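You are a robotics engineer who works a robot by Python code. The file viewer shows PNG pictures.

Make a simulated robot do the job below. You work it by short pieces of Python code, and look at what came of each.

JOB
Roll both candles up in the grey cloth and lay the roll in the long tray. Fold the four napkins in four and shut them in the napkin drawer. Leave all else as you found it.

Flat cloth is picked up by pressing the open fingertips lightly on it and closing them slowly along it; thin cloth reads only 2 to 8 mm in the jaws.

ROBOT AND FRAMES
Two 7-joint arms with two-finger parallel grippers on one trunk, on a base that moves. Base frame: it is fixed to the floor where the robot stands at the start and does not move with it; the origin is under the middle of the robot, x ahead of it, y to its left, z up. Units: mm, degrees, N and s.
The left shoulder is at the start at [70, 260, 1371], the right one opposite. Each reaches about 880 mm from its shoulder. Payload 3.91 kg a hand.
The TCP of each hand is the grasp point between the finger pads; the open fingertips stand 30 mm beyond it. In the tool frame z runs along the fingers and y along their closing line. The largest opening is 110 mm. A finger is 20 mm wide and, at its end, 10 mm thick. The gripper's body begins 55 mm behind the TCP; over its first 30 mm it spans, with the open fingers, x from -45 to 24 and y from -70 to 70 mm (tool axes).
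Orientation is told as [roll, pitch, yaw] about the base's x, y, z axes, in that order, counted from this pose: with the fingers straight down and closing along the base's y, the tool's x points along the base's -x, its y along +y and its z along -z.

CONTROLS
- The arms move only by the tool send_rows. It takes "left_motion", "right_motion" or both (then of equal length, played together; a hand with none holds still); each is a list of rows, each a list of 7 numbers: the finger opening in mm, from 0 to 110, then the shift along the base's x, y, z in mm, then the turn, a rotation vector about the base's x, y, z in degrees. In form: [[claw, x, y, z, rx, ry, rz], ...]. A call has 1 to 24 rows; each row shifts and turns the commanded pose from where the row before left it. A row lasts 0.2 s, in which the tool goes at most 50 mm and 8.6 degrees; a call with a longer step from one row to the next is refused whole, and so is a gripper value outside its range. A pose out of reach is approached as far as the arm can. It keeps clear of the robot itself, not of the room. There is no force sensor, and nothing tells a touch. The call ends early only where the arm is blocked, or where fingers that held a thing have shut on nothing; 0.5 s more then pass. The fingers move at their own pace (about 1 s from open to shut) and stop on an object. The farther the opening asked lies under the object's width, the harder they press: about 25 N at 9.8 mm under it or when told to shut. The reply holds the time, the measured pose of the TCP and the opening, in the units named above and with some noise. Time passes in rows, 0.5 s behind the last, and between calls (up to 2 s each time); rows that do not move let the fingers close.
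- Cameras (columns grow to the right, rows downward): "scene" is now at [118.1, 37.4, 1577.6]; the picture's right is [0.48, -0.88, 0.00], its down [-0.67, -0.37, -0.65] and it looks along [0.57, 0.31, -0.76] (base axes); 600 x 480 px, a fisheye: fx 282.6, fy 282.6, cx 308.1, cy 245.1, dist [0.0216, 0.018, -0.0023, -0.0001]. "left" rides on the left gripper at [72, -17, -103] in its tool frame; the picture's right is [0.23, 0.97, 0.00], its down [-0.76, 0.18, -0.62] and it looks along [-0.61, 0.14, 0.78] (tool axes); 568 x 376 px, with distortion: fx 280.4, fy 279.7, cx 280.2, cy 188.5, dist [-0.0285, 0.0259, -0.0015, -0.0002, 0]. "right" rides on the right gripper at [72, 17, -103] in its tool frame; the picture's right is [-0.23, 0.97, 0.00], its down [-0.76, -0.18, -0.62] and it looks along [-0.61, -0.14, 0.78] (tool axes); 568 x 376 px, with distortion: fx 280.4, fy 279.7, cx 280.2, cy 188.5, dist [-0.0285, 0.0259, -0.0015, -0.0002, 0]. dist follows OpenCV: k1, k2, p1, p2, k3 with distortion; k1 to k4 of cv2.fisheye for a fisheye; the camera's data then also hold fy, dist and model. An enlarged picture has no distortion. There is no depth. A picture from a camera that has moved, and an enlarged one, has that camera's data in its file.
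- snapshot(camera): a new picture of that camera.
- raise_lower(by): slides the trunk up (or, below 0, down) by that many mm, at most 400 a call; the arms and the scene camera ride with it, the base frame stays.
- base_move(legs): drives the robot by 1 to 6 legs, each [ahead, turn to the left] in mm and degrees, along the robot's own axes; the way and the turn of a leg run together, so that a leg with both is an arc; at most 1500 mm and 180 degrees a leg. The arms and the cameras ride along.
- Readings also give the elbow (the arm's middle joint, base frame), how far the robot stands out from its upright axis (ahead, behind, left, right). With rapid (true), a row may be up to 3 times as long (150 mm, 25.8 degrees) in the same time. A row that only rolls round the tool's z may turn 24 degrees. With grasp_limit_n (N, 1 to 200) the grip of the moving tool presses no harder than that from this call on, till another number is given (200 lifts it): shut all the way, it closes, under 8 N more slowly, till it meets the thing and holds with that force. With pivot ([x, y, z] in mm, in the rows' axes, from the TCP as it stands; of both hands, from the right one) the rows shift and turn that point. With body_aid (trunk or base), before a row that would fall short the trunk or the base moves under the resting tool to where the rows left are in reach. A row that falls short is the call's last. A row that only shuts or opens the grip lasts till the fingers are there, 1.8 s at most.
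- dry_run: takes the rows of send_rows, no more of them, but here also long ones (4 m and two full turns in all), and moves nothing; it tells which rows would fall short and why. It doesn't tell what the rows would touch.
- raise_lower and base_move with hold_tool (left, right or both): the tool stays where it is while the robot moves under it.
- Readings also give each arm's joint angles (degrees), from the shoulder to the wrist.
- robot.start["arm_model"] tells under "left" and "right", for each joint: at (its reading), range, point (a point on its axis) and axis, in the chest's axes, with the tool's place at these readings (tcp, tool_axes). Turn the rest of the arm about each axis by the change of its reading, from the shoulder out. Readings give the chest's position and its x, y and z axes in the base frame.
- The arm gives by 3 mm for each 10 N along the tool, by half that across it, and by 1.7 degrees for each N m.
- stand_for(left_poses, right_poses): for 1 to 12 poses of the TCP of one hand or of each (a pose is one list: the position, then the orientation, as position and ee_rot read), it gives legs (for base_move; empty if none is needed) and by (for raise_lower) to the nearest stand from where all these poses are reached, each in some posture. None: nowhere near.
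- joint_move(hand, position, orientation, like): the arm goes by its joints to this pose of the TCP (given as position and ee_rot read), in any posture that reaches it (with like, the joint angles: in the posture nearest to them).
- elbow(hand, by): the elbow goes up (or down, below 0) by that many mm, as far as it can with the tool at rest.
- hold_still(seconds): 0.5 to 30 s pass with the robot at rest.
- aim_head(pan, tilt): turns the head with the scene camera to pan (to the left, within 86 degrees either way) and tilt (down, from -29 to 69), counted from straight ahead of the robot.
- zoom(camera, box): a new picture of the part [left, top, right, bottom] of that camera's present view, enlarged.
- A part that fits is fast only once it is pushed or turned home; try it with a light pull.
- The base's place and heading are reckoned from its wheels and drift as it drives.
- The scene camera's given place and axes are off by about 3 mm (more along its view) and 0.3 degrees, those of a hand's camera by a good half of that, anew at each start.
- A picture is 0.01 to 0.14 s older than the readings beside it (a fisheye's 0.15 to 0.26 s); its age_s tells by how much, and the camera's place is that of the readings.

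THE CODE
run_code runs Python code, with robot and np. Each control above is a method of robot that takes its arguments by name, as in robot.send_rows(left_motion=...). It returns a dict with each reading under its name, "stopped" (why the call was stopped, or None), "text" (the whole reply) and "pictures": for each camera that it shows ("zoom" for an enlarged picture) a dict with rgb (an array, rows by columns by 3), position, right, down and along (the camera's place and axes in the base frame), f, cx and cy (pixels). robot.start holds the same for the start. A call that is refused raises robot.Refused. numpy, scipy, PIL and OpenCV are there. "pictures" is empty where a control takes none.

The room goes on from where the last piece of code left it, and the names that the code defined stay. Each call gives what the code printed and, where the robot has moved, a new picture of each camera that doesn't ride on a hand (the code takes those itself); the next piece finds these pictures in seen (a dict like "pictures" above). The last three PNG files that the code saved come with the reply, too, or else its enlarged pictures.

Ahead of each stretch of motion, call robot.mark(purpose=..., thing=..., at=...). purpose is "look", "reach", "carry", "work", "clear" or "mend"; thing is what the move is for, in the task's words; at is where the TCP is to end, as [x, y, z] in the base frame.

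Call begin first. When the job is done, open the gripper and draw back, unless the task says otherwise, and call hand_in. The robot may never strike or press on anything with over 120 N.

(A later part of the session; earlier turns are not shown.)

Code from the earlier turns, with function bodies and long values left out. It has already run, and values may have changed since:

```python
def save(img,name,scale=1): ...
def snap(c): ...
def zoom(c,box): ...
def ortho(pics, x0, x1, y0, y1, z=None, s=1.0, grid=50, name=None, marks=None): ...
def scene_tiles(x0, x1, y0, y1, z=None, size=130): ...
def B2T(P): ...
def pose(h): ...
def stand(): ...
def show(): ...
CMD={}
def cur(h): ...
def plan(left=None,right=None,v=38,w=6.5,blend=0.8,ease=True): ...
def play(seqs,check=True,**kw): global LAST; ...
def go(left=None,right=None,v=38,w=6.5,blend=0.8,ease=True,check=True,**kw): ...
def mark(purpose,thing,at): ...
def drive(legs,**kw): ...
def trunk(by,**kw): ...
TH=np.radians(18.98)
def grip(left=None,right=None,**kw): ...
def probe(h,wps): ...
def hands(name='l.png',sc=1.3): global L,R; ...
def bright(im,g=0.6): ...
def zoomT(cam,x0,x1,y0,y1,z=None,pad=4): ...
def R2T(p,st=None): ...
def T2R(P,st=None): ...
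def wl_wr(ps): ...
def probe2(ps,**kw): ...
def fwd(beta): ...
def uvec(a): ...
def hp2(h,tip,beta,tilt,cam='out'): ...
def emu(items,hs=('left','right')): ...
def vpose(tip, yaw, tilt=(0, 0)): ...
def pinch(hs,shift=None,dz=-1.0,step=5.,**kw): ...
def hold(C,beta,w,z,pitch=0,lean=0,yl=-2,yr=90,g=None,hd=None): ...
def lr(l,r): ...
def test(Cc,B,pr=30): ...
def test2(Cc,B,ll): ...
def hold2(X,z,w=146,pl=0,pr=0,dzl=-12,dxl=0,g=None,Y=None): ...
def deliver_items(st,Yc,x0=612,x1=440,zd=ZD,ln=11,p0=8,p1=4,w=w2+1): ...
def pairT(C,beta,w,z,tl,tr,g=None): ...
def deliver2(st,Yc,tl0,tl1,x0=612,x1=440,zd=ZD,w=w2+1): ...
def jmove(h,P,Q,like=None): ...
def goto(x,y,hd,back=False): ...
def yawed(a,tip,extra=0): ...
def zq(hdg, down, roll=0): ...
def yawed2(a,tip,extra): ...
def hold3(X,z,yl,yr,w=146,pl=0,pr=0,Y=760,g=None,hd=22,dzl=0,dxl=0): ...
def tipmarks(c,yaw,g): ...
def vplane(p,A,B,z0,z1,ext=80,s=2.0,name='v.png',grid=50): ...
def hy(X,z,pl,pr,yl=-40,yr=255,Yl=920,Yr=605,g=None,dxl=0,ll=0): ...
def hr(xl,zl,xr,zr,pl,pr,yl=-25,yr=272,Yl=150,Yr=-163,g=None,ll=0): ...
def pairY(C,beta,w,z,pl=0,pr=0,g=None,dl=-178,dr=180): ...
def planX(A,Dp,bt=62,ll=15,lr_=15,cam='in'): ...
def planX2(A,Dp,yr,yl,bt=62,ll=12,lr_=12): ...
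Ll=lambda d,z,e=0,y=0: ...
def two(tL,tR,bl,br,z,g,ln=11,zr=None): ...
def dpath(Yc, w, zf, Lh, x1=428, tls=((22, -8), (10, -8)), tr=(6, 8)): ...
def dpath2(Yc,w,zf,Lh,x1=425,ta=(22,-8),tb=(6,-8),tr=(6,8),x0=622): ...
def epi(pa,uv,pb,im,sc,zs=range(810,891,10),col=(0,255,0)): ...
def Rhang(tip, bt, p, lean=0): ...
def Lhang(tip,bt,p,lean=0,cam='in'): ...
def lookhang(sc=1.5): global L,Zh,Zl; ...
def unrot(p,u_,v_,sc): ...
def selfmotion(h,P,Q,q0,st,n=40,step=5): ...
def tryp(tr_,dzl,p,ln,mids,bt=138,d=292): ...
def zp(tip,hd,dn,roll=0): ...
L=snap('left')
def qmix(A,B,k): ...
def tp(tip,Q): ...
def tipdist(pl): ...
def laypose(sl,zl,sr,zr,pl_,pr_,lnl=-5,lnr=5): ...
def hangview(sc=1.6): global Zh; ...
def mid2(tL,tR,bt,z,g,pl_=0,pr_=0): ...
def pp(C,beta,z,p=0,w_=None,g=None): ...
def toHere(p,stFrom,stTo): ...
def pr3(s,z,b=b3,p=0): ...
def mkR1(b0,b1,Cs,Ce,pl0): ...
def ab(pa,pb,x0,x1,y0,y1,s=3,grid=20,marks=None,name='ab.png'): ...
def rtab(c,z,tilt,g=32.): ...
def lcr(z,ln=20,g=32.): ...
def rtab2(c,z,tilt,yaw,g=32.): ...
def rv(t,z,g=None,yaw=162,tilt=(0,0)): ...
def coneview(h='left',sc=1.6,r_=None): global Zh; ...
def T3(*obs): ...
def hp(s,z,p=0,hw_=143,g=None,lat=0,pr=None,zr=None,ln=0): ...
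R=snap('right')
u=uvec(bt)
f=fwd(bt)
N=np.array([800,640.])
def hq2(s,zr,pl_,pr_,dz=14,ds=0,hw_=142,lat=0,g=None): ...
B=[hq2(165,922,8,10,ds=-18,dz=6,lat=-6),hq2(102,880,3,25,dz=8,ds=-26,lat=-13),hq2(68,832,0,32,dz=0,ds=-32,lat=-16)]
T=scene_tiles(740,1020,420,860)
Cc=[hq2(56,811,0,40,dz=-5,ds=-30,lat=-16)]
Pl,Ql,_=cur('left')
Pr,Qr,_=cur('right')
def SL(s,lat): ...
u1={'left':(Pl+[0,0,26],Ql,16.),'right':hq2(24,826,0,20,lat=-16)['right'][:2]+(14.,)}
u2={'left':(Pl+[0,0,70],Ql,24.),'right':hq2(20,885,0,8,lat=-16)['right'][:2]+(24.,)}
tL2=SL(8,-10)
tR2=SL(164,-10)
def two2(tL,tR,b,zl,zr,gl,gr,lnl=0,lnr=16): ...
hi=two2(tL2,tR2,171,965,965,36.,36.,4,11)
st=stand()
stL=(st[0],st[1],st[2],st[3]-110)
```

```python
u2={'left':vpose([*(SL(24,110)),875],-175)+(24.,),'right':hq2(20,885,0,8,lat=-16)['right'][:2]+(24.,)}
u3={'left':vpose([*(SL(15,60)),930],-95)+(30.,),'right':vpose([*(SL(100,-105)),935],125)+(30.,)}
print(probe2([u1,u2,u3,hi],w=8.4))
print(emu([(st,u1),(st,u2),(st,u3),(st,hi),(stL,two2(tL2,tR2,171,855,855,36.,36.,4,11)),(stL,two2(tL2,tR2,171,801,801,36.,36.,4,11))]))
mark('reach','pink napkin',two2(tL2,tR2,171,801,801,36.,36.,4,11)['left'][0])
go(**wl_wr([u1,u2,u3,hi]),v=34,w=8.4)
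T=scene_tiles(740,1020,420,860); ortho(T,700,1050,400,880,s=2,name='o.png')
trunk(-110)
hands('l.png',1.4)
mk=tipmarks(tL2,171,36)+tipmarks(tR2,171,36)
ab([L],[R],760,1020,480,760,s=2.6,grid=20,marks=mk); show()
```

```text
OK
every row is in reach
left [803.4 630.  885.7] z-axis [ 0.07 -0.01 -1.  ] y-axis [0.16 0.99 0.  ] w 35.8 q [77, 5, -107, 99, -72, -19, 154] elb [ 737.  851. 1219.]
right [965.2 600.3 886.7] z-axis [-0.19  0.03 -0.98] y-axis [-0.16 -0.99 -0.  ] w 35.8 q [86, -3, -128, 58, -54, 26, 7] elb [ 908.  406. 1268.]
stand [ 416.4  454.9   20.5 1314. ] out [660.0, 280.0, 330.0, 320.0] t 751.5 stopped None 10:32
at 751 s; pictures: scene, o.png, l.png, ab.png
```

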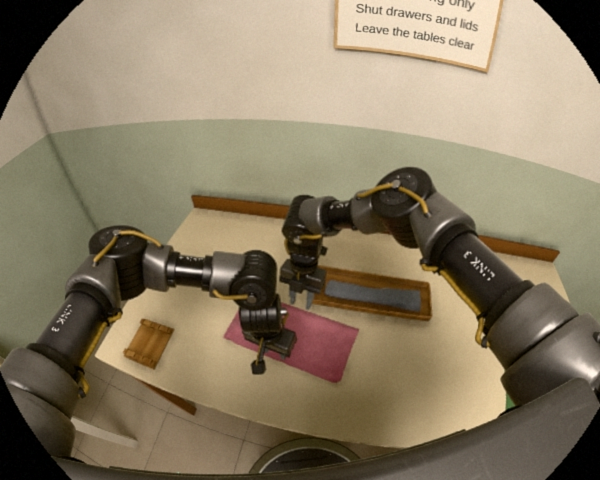

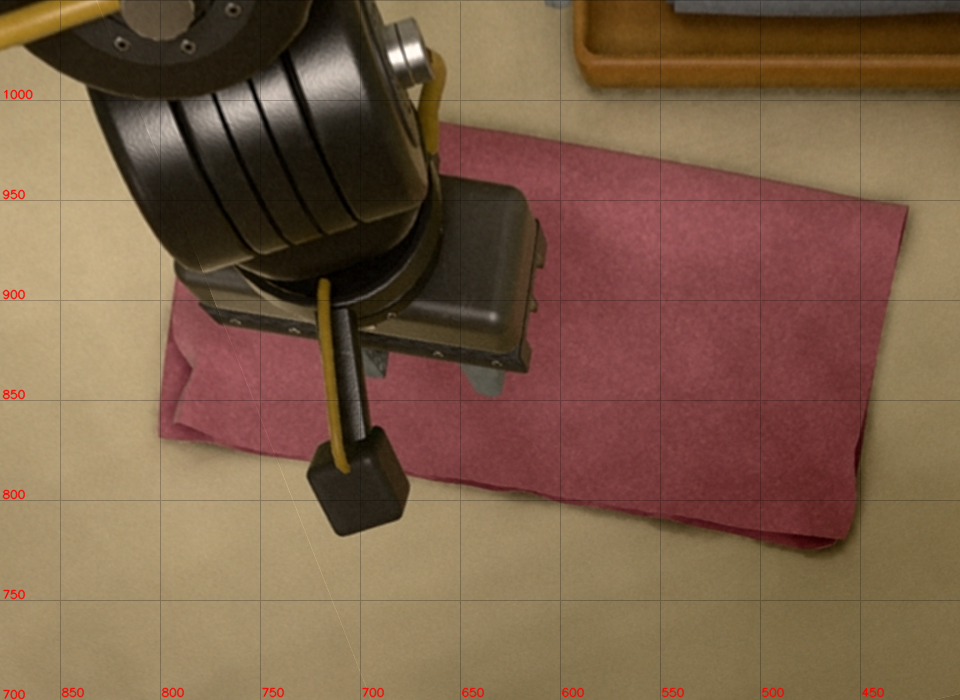

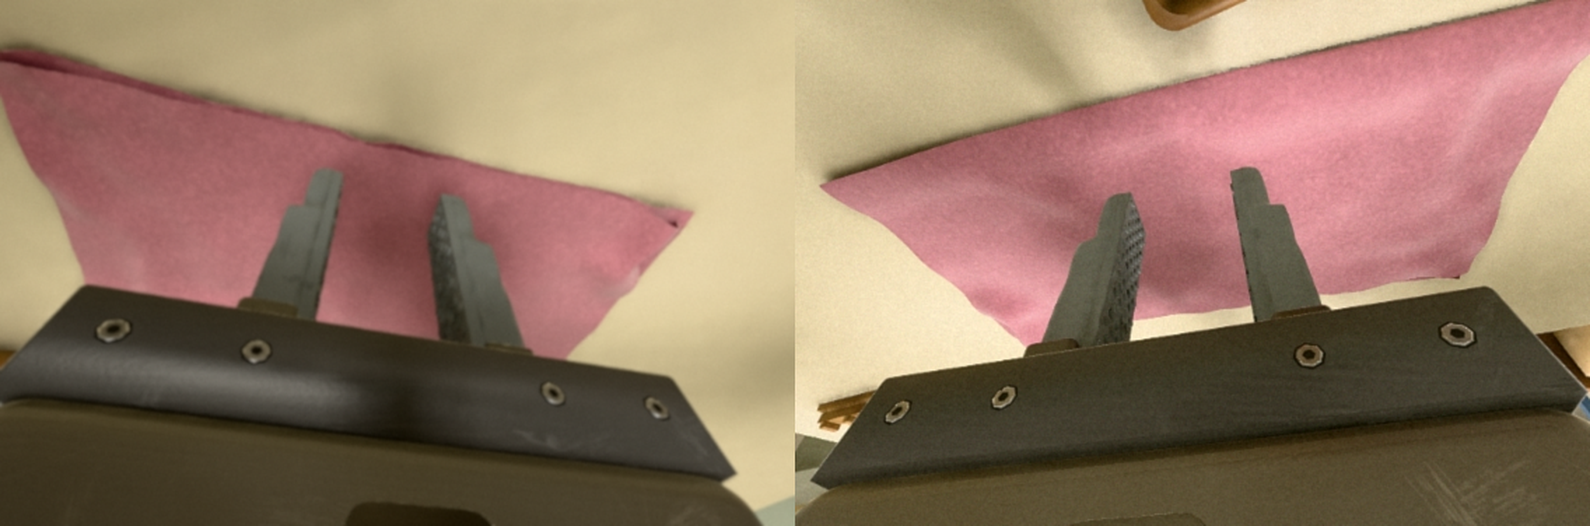

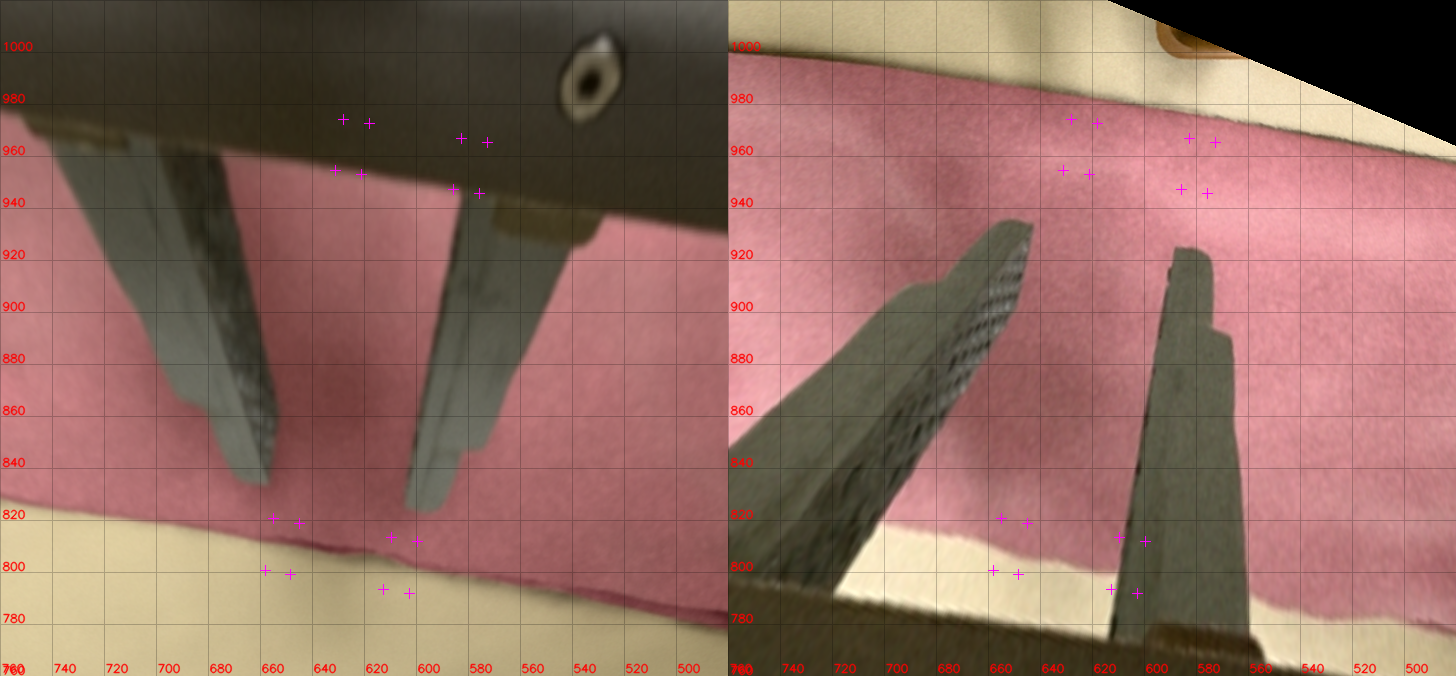

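```python
tL2=np.array([810,628.6]); tR2=np.array([964,606.3]); b2=171.5
dn=two2(tL2,tR2,b2,802.2,802.6,36.,36.,3,11)
go(**wl_wr([dn]),v=22)
print({h:(pose(h)[0]-cur(h)[0]).round(1) for h in('left','right')})
ok=pinch(['left','right'],dz=-1.1,step=4.)
Za=zoom('left',[190,50,370,190]); Zb=zoom('right',[190,50,370,190]); save(np.hstack([Za['rgb'],Zb['rgb']]),'l.png',1.4); print(ok)
```

```text
{'left': array([-0.2, -0.4,  0.1]), 'right': array([-0.4,  0. ,  0.8])}
{'left': (1.9, [-0.4, -0.6, 0.9]), 'right': (2.0, [0.2, 0.3, 1.8])}
True
at 766 s; pictures: scene, l.png
```

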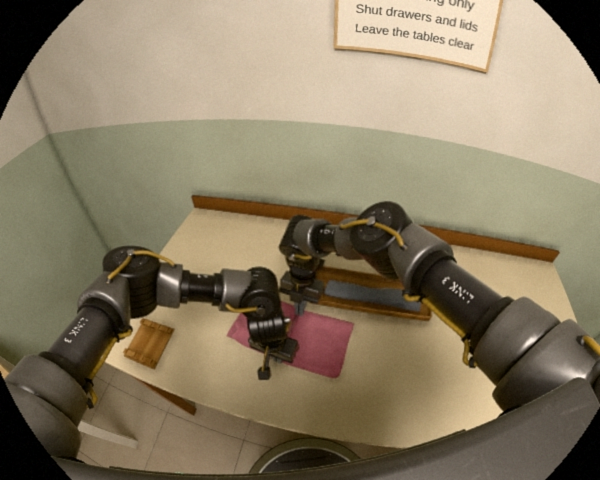

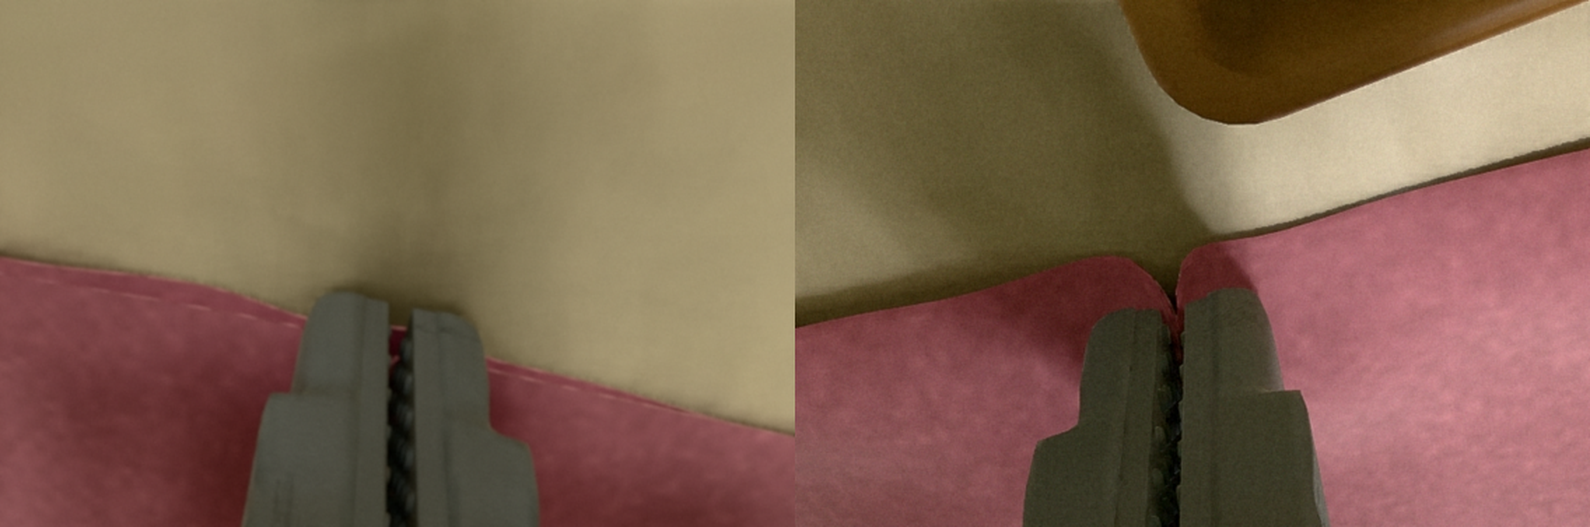

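```python
ub=uvec(b2)
def lp(t,z,g,ln): return hp2('left',[*t,z],b2,-ln*ub)+(g,)
tb=tL2-24*ub
ps=[lp(tL2-4*ub,809,None,6),lp(tb,809,None,14),lp(tb,805,None,14)]
print(probe('left',ps))
mark('work','pink napkin',ps[-1][0])
go(left=ps,v=12)
grip(left=14.)
ps=[lp(tb+22*ub,812,20.,8),lp(tL2+3*ub,812,36.,3)]
mark('reach','pink napkin',lp(tL2,801,36.,3)[0])
go(left=ps,v=14)
hands('l.png',1.4); ZL=zoom('left',[170,50,400,220]); ortho([L,ZL],780,860,570,690,s=7,grid=10,name='b.png',marks=tipmarks(tL2,b2,36))
```

```text
OK
at 770 s; pictures: scene, l.png, b.png
```

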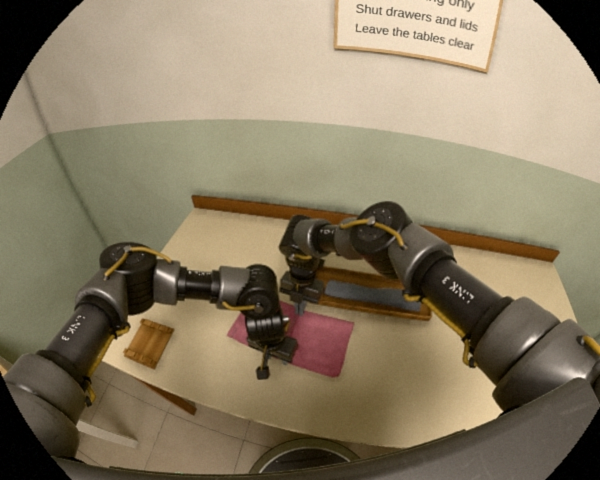

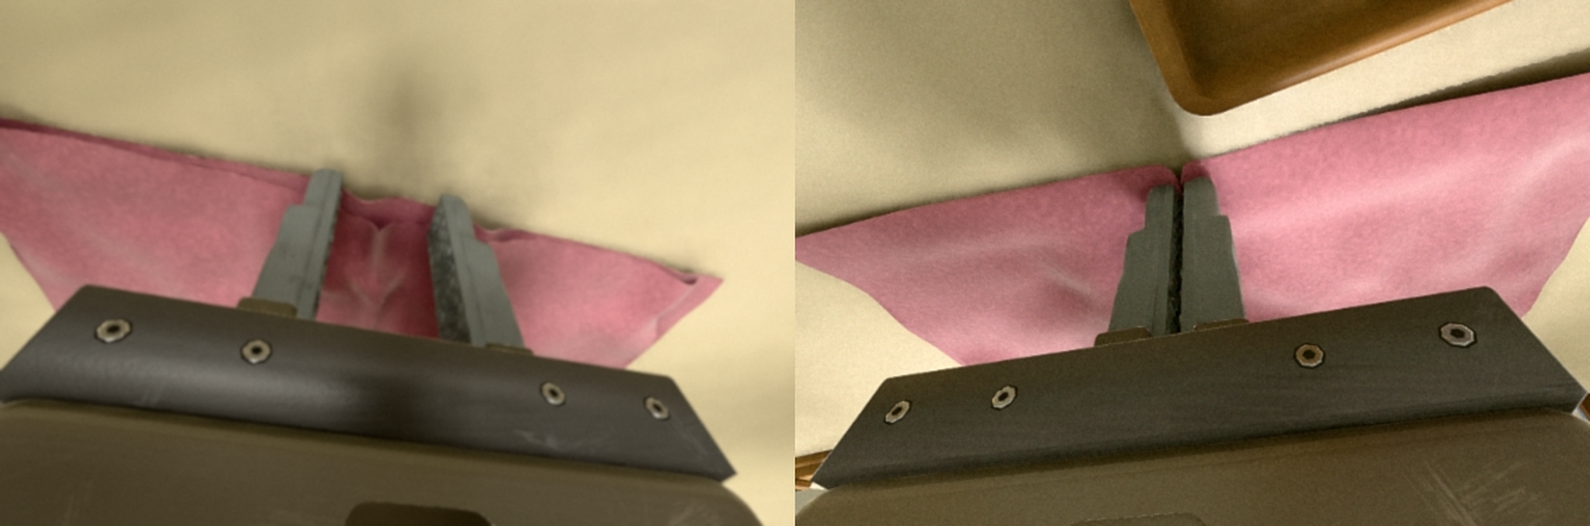

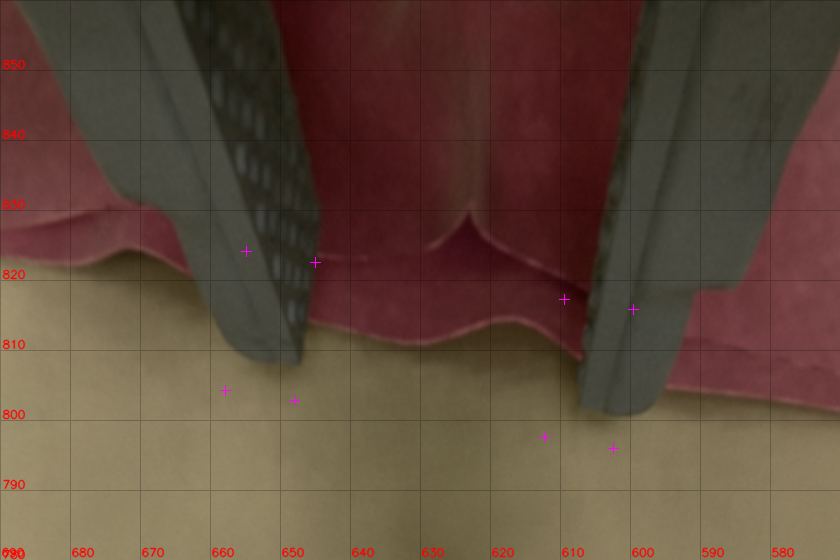

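```python
bL=169; tL3=np.array([822.3,620.5])
def lp(t,z,g,ln): return hp2('left',[*t,z],bL,-ln*uvec(bL))+(g,)
go(left=[lp(tL3-[4,0],812,32.,10),lp(tL3,802.4,32.,11)],v=10)
ZL=zoom('left',[190,50,380,200]); ortho([ZL],790,850,580,670,s=8,grid=10,name='b.png',marks=tipmarks(tL3,bL,32))
print((pose('left')[0]-cur('left')[0]).round(1))
```

```text
[ 0.5 -0.9  0.9]
at 771 s; pictures: scene, b.png
```

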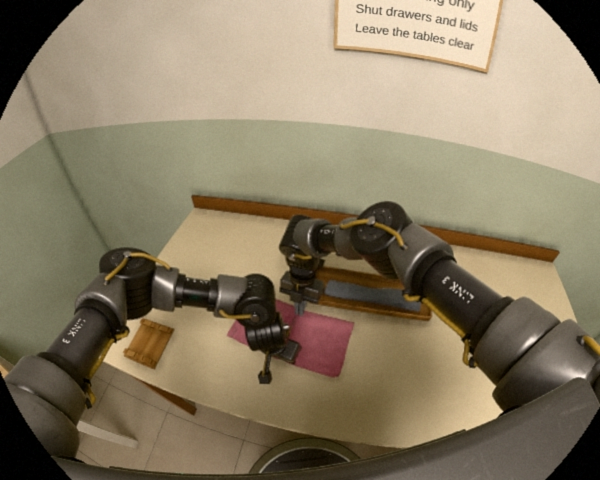

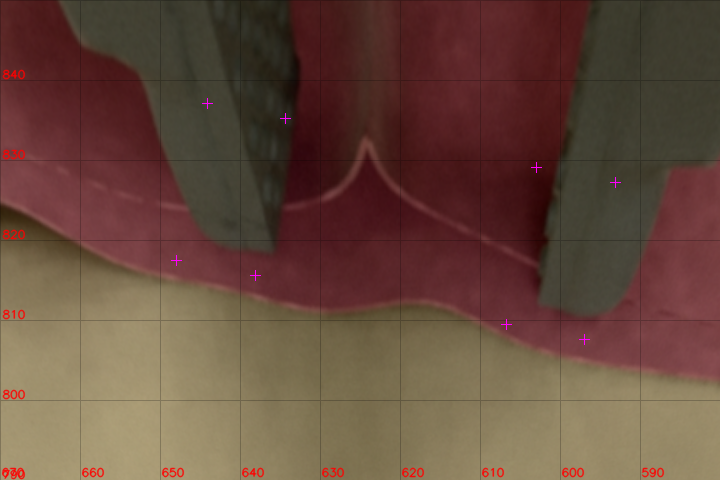

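```python
tL3=tL3+3*uvec(bL)
go(left=[lp(tL3,802.4,32.,11)],v=6)
ok=pinch(['left'],dz=-1.2,step=3.)
Za=zoom('left',[190,50,370,190])
tR3=(cur('right')[0]+30*cur('right')[1][:,2])[:2]
mark('work','pink napkin',[tL3[0],tL3[1],860])
def tw(z): return {'left':lp(tL3-1.5*uvec(bL),z,None,11),'right':hp2('right',[*tR3,z],b2,11*uvec(b2))+(None,)}
if ok: go(**wl_wr([tw(830)]),v=12)
Zb=zoom('left',[170,20,390,190]); Zc=zoom('right',[170,20,390,190])
save(np.hstack([Za['rgb'],Zb['rgb']]),'l.png',1.4); save(Zc['rgb'],'r.png',1.4); show()
```

```text
left off by [ 1.2 -2.   2. ]
{'left': (2.8, [1.2, -2.0, 2.0])}
left [816.  620.9 858.5] z-axis [ 0.19 -0.04 -0.98] y-axis [ 0.19  0.98 -0.  ] w 2.6 q [74, 5, -110, 98, -65, -28, 150] elb [ 731.  852. 1198.]
right [969.8 604.9 859. ] z-axis [-0.19  0.03 -0.98] y-axis [-0.15 -0.99 -0.01] w 2.0 q [81, -6, -127, 50, -55, 27, 2] elb [ 896.  418. 1238.]
stand [ 416.8  454.8   20.5 1313. ] out [670.0, 280.0, 330.0, 320.0] t 780.3 stopped None 10:36
at 780 s; pictures: scene, l.png, r.png
```

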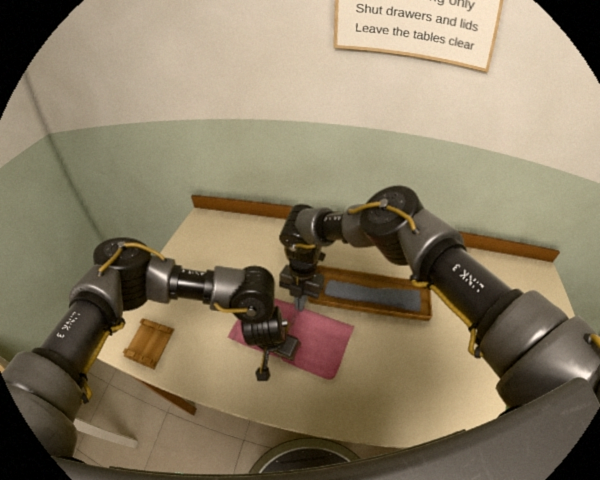

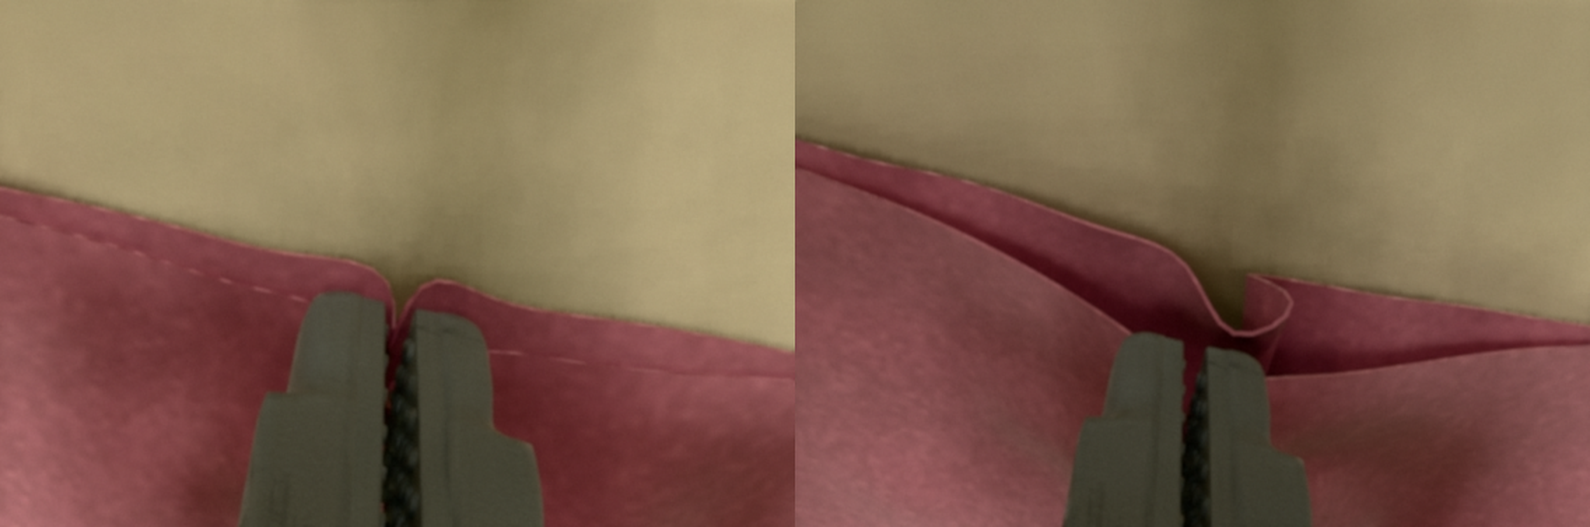

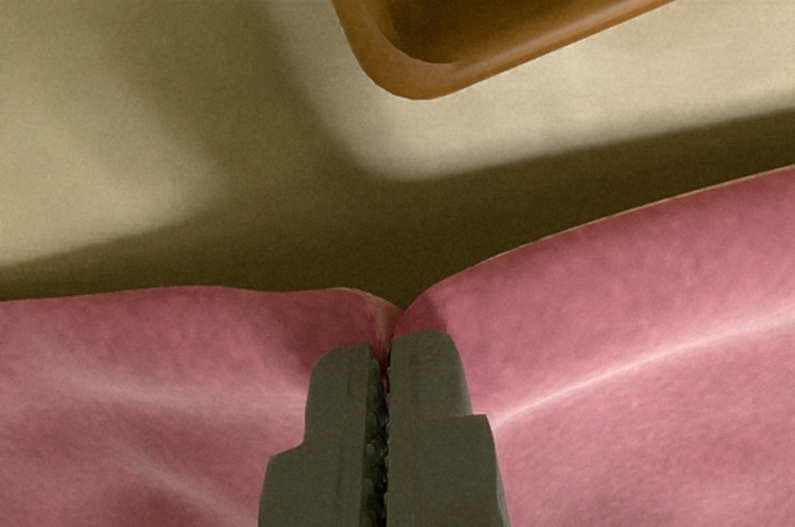

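```python
ub=uvec(bL); tb=tL3-33*ub
def rp(z,ln=11): return hp2('right',[*tR3,z],b2,ln*uvec(b2))+(None,)
ps=[{'left':lp(tb+6*ub,826,None,18),'right':rp(818,16)},{'left':lp(tb,807,None,20),'right':rp(805,16)}]
print(probe2(ps))
mark('mend','pink napkin',ps[-1]['left'][0])
go(**wl_wr(ps),v=12)
grip(left=14.)
go(left=[lp(tb+3*ub,832,16.,18),lp(tL3+16*ub,830,30.,2)],v=16)
hands('l.png',1.4); ZL=zoom('left',[170,50,400,220]); ortho([L,ZL],780,870,570,680,s=7,grid=10,name='b.png')
Zs=zoomT('scene',790,860,580,660); save(bright(Zs['rgb'],.85),'zs.png',1.4)
```

```text
OK
at 785 s; pictures: scene, l.png, b.png, zs.png
```

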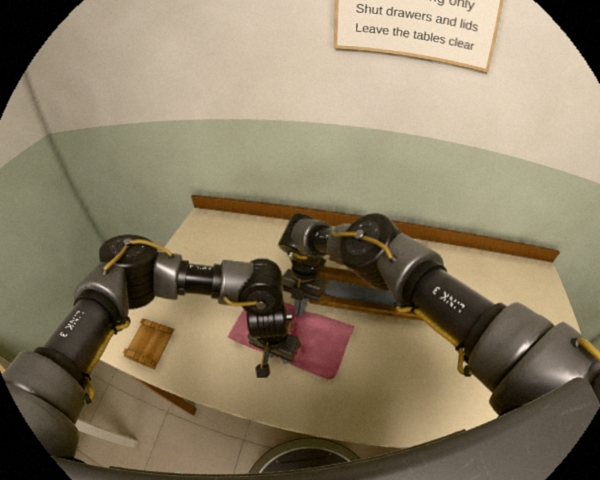

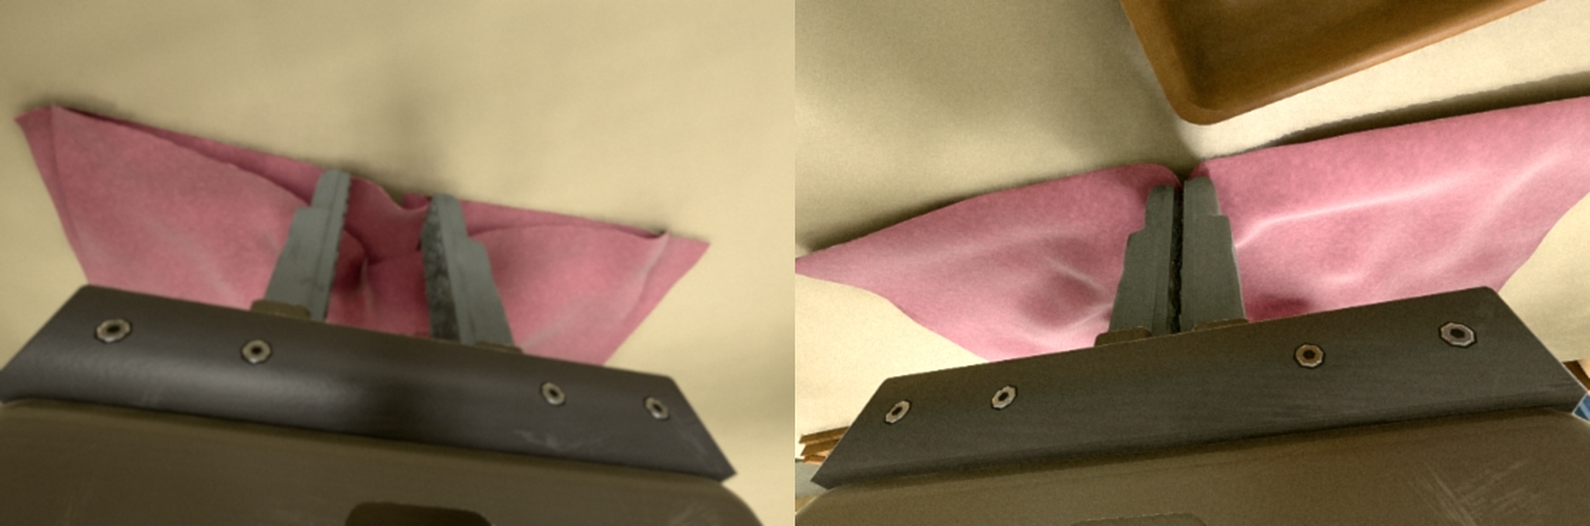

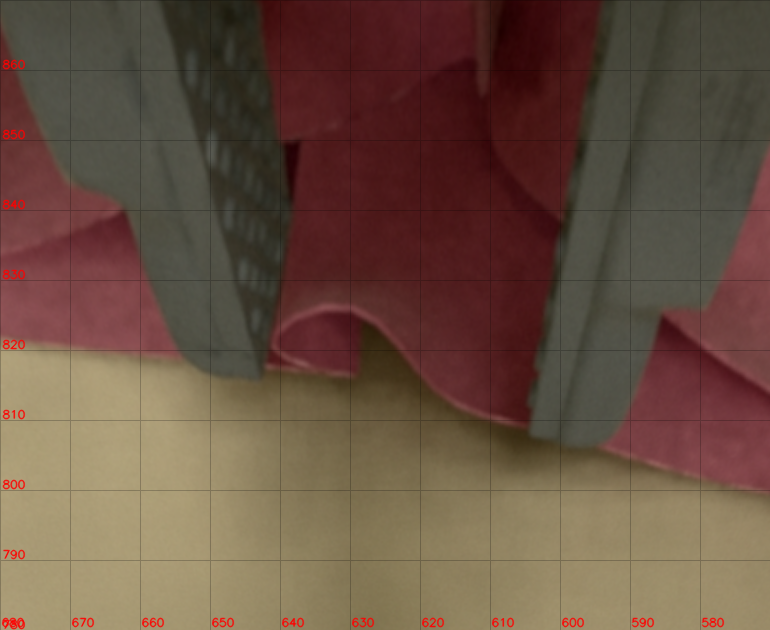

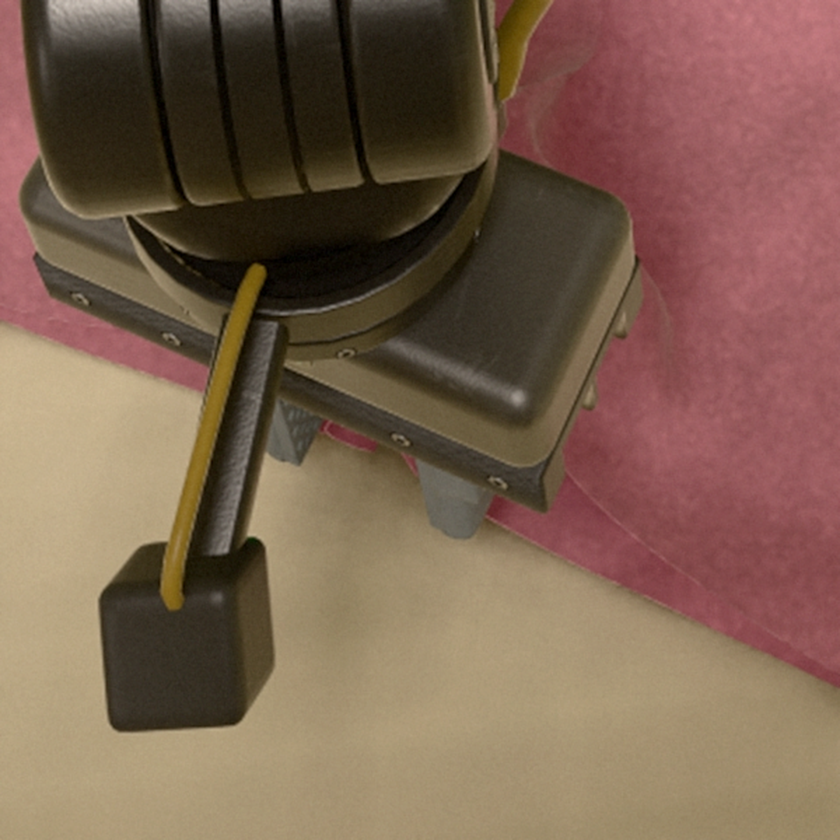

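```python
tL3=np.array([821,626.5])
go(left=[lp(tL3,822,35.,3),lp(tL3,801.6,35.,3)],v=12)
ok=pinch(['left'],dz=-0.8,step=4.)
Za=zoom('left',[190,50,370,190])
def tw(z): return {'left':lp(tL3-2*uvec(bL),z,None,11),'right':hp2('right',[*tR3,z+8],b2,11*uvec(b2))+(None,)}
mark('work','pink napkin',tw(840)['left'][0])
if ok: go(**wl_wr([tw(840)]),v=12)
Zb=zoom('left',[170,20,390,190]); Zc=zoom('right',[170,20,390,190])
save(np.hstack([Za['rgb'],Zb['rgb']]),'l.png',1.4); hands('r.png',1.4); show()
```

```text
{'left': (5.5, [1.2, -1.3, 1.1])}
left [817.8 626.1 868.7] z-axis [ 0.19 -0.03 -0.98] y-axis [0.19 0.98 0.  ] w 2.0 q [75, 6, -109, 99, -67, -28, 150] elb [ 731.  856. 1205.]
right [969.5 605.2 877. ] z-axis [-0.2   0.03 -0.98] y-axis [-0.15 -0.99 -0.  ] w 2.0 q [82, -4, -122, 50, -60, 24, -1] elb [ 900.  413. 1244.]
stand [ 416.8  455.2   20.5 1313.9] out [670.0, 280.0, 330.0, 320.0] t 795.0 stopped None 10:38
at 795 s; pictures: scene, l.png, r.png
```

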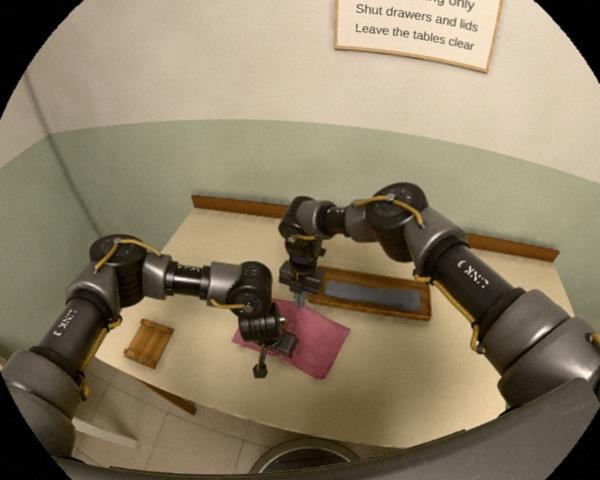

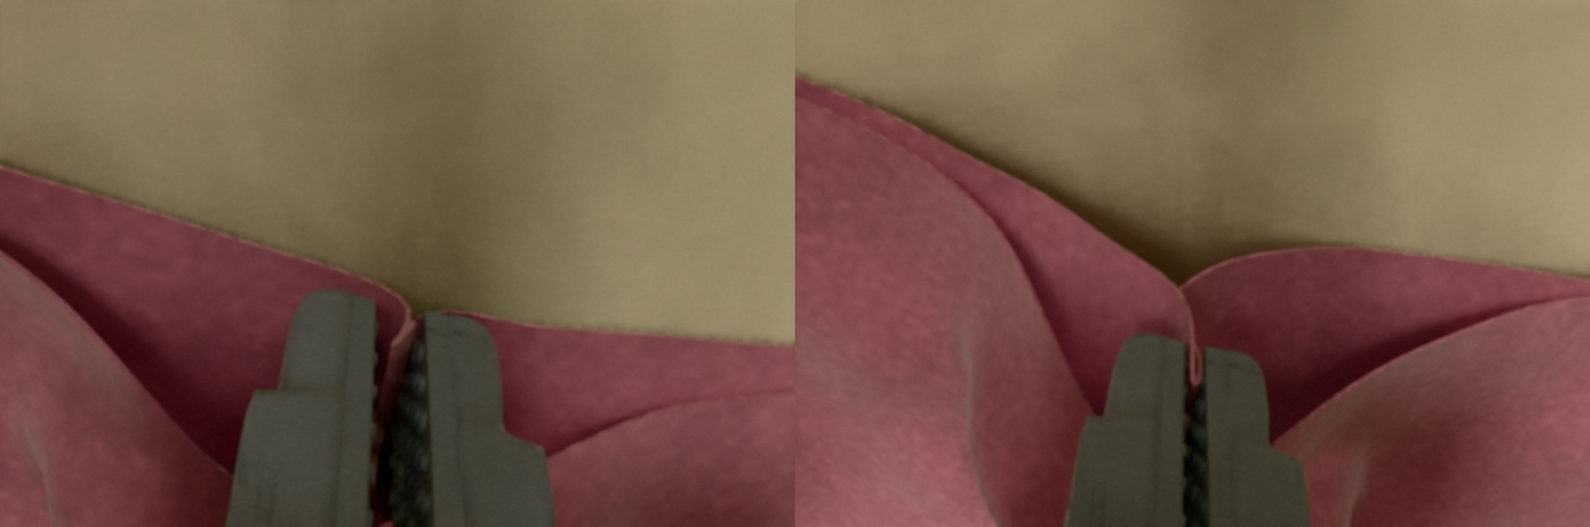

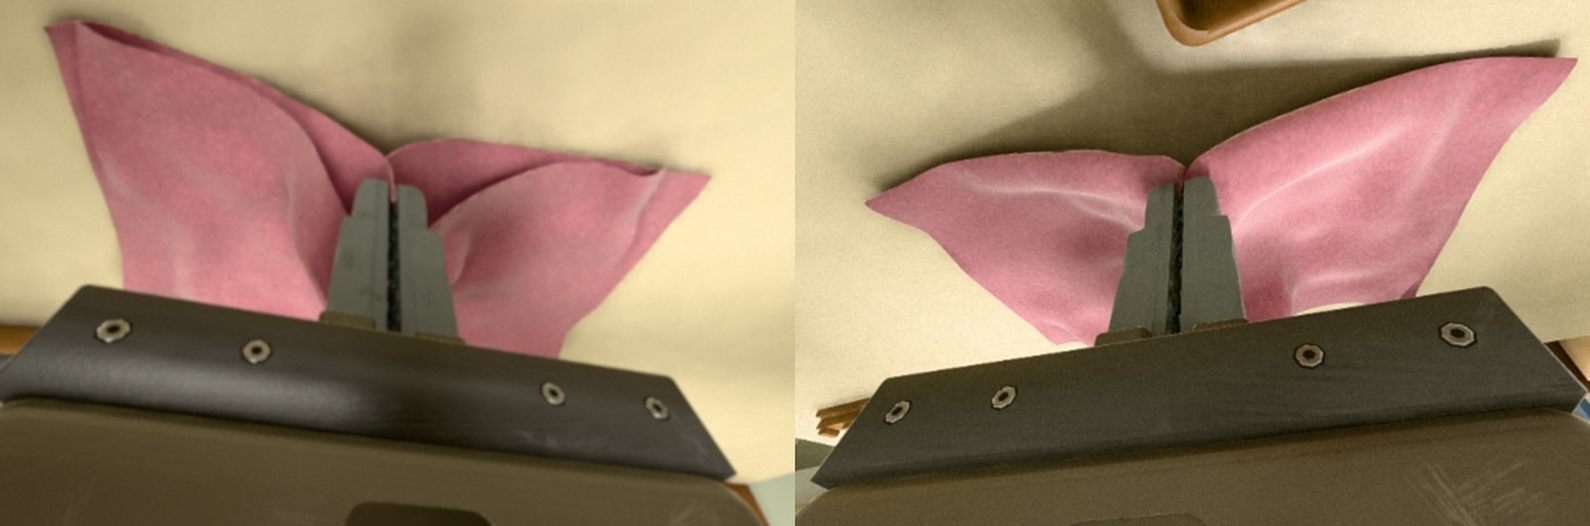

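```python
w=70.5; st=stand()
def rel(fw,lf,brel,z,pl_=0,pr_=0,ln=11,w_=None,st_=None,dzr=6):
    s=stand() if st_ is None else st_; w_=w if w_ is None else w_
    C=R2T([fw,lf,0],s)[:2]; b=s[2]+brel; uu=uvec(b); ff=fwd(b)
    return {'left':hp2('left',[*(C+w_*uu),z],b,-ln*uu+pl_*ff)+(None,),'right':hp2('right',[*(C-w_*uu),z+dzr],b,ln*uu+pr_*ff)+(None,)}
print(T2R(np.r_[(tL3+tR3)/2,800]))
ps=[rel(500,-8,149,975),rel(490,0,130,1015),rel(480,0,95,1020)]
print(probe2(ps)); pl=plan(**wl_wr(ps),v=24,w=6); print(tipdist(pl))
print(B2T([0,0,0]).round(),np.degrees(TH))
for sx,sy,cz in((145,-215,1190),(100,-170,1190),(60,-150,1190),(145,-215,1240)):
    s2=(sx,sy,0,cz)
    def dp(x,z,p): return pairT([x,-150],90,w,z,(p,-11),(p,11))
    print(s2,emu([(st,p) for p in ps]+[(s2,dp(616,870,20)),(s2,dp(520,770,15)),(s2,dp(425,686,6))]))
```

```text
[502.02 -15.76 800.  ]
OK
[143, 142, 142, 142, 141, 141, 140, 139, 140, 139, 136, 134, 134, 136, 139, 141]
[0. 0. 0.] 18.98
(145, -215, 0, 1190) every row is in reach
(100, -170, 0, 1190) every row is in reach
(60, -150, 0, 1190) every row is in reach
(145, -215, 0, 1240) every row is in reach
at 795 s; pictures: scene
```

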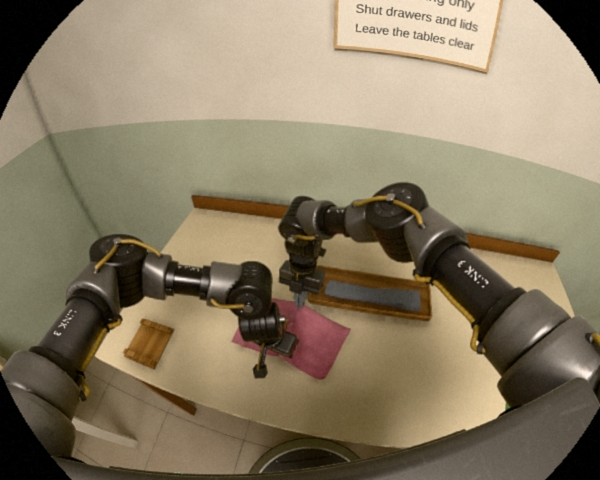

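```python
ps=[rel(500,-8,149,975),rel(490,0,130,1015),rel(485,0,110,1020),rel(480,0,90,1020)]
pl=plan(**wl_wr(ps),v=22,w=6); print(tipdist(pl),probe2(ps))
mark('work','pink napkin',ps[-1]['left'][0])
play(pl)
hangview(); hands('l.png',1.4); show()
```

```text
[143, 142, 142, 142, 142, 141, 140, 139, 140, 140, 139, 139, 140, 139, 139, 140, 141] OK
left [ 839.7  693.5 1049. ] z-axis [ 0.06 -0.18 -0.98] y-axis [ 0.93  0.35 -0.  ] w 2.0 q [100, 18, -106, 109, -64, 5, 91] elb [ 702.  935. 1370.]
right [ 893.6  551.8 1055.1] z-axis [-0.07  0.18 -0.98] y-axis [-0.94 -0.35  0.  ] w 2.0 q [97, 19, -100, 108, -69, 4, 89] elb [ 948.  274. 1354.]
stand [ 416.7  455.    20.5 1314.4] out [540.0, 280.0, 420.0, 420.0] t 799.3 stopped None 10:39
at 800 s; pictures: scene, zs.png, v.png, l.png
```

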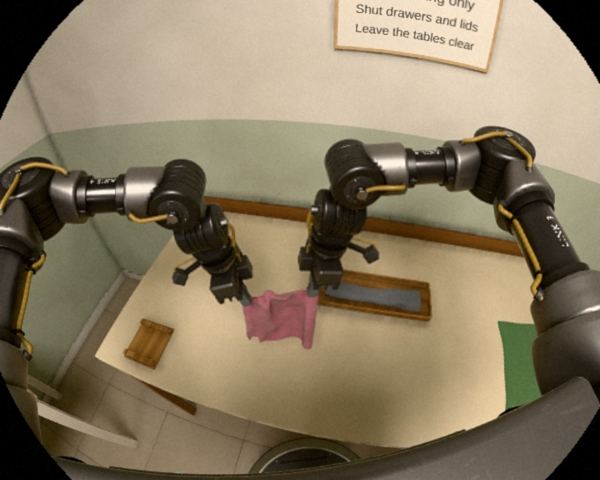

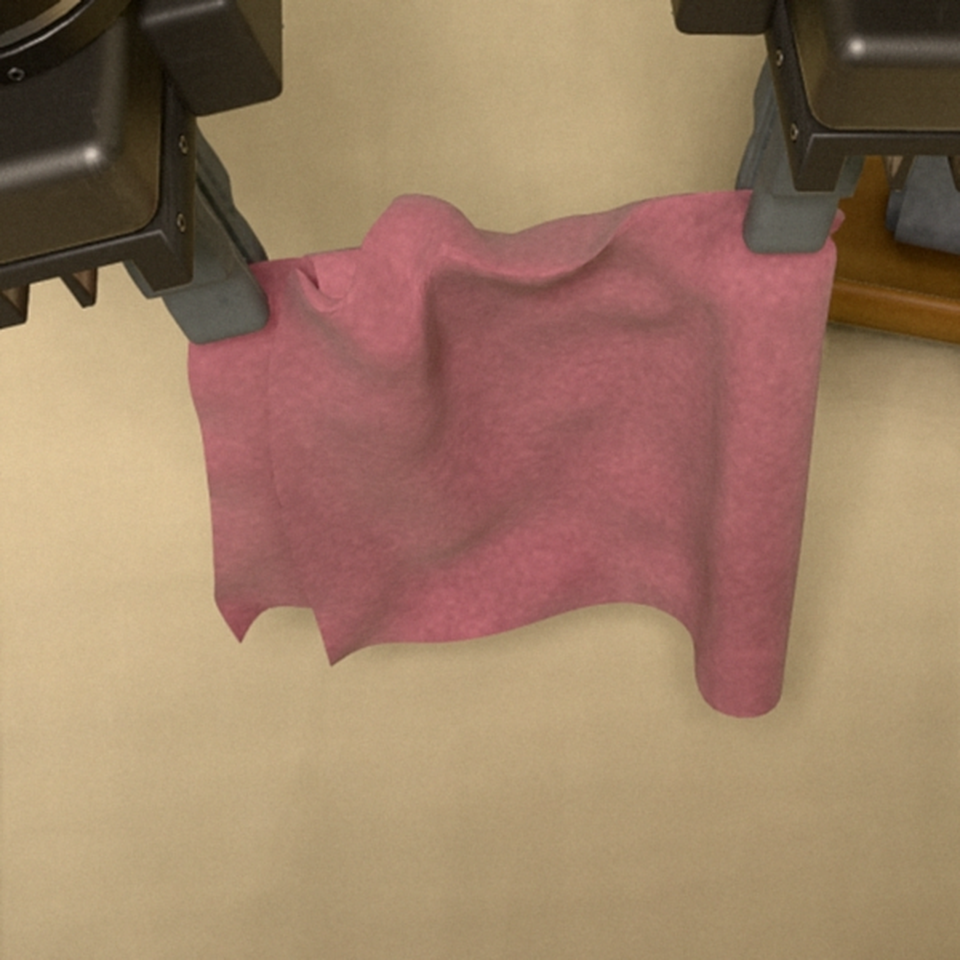

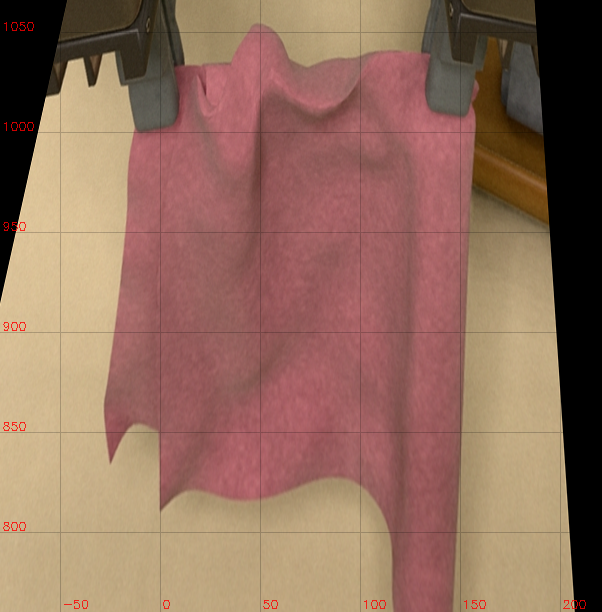

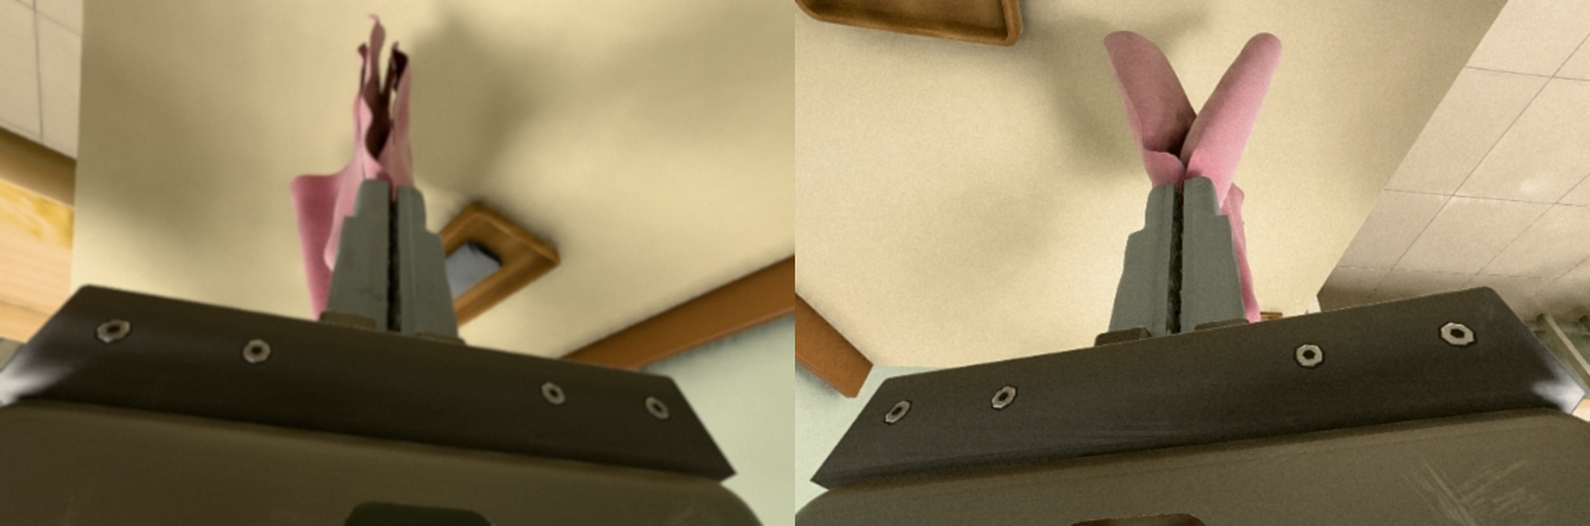

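```python
mark('carry','pink napkin',[616,-80,900])
drive([[-480,0],[0,-98]]); CMD['left'][2]=0.; CMD['right'][2]=0.
show()
S=snap('scene'); save(S['rgb'],'s.png',1.7)
```

```text
left [ 124.8 -170.7 1048.9] z-axis [-0.19 -0.03 -0.98] y-axis [ 0.17 -0.99 -0.  ] w 2.0 q [100, 18, -106, 108, -64, 5, 90] elb [ 388.  -81. 1370.]
right [ -23.9 -196.  1054.6] z-axis [ 0.19  0.03 -0.98] y-axis [-0.16  0.99  0.  ] w 2.0 q [97, 19, -100, 108, -69, 4, 90] elb [-308. -199. 1353.]
stand [ -30.5  289.8  -80.7 1314.3] out [540.0, 280.0, 420.0, 420.0] t 807.6 stopped None 10:40
at 808 s; pictures: scene, s.png
```

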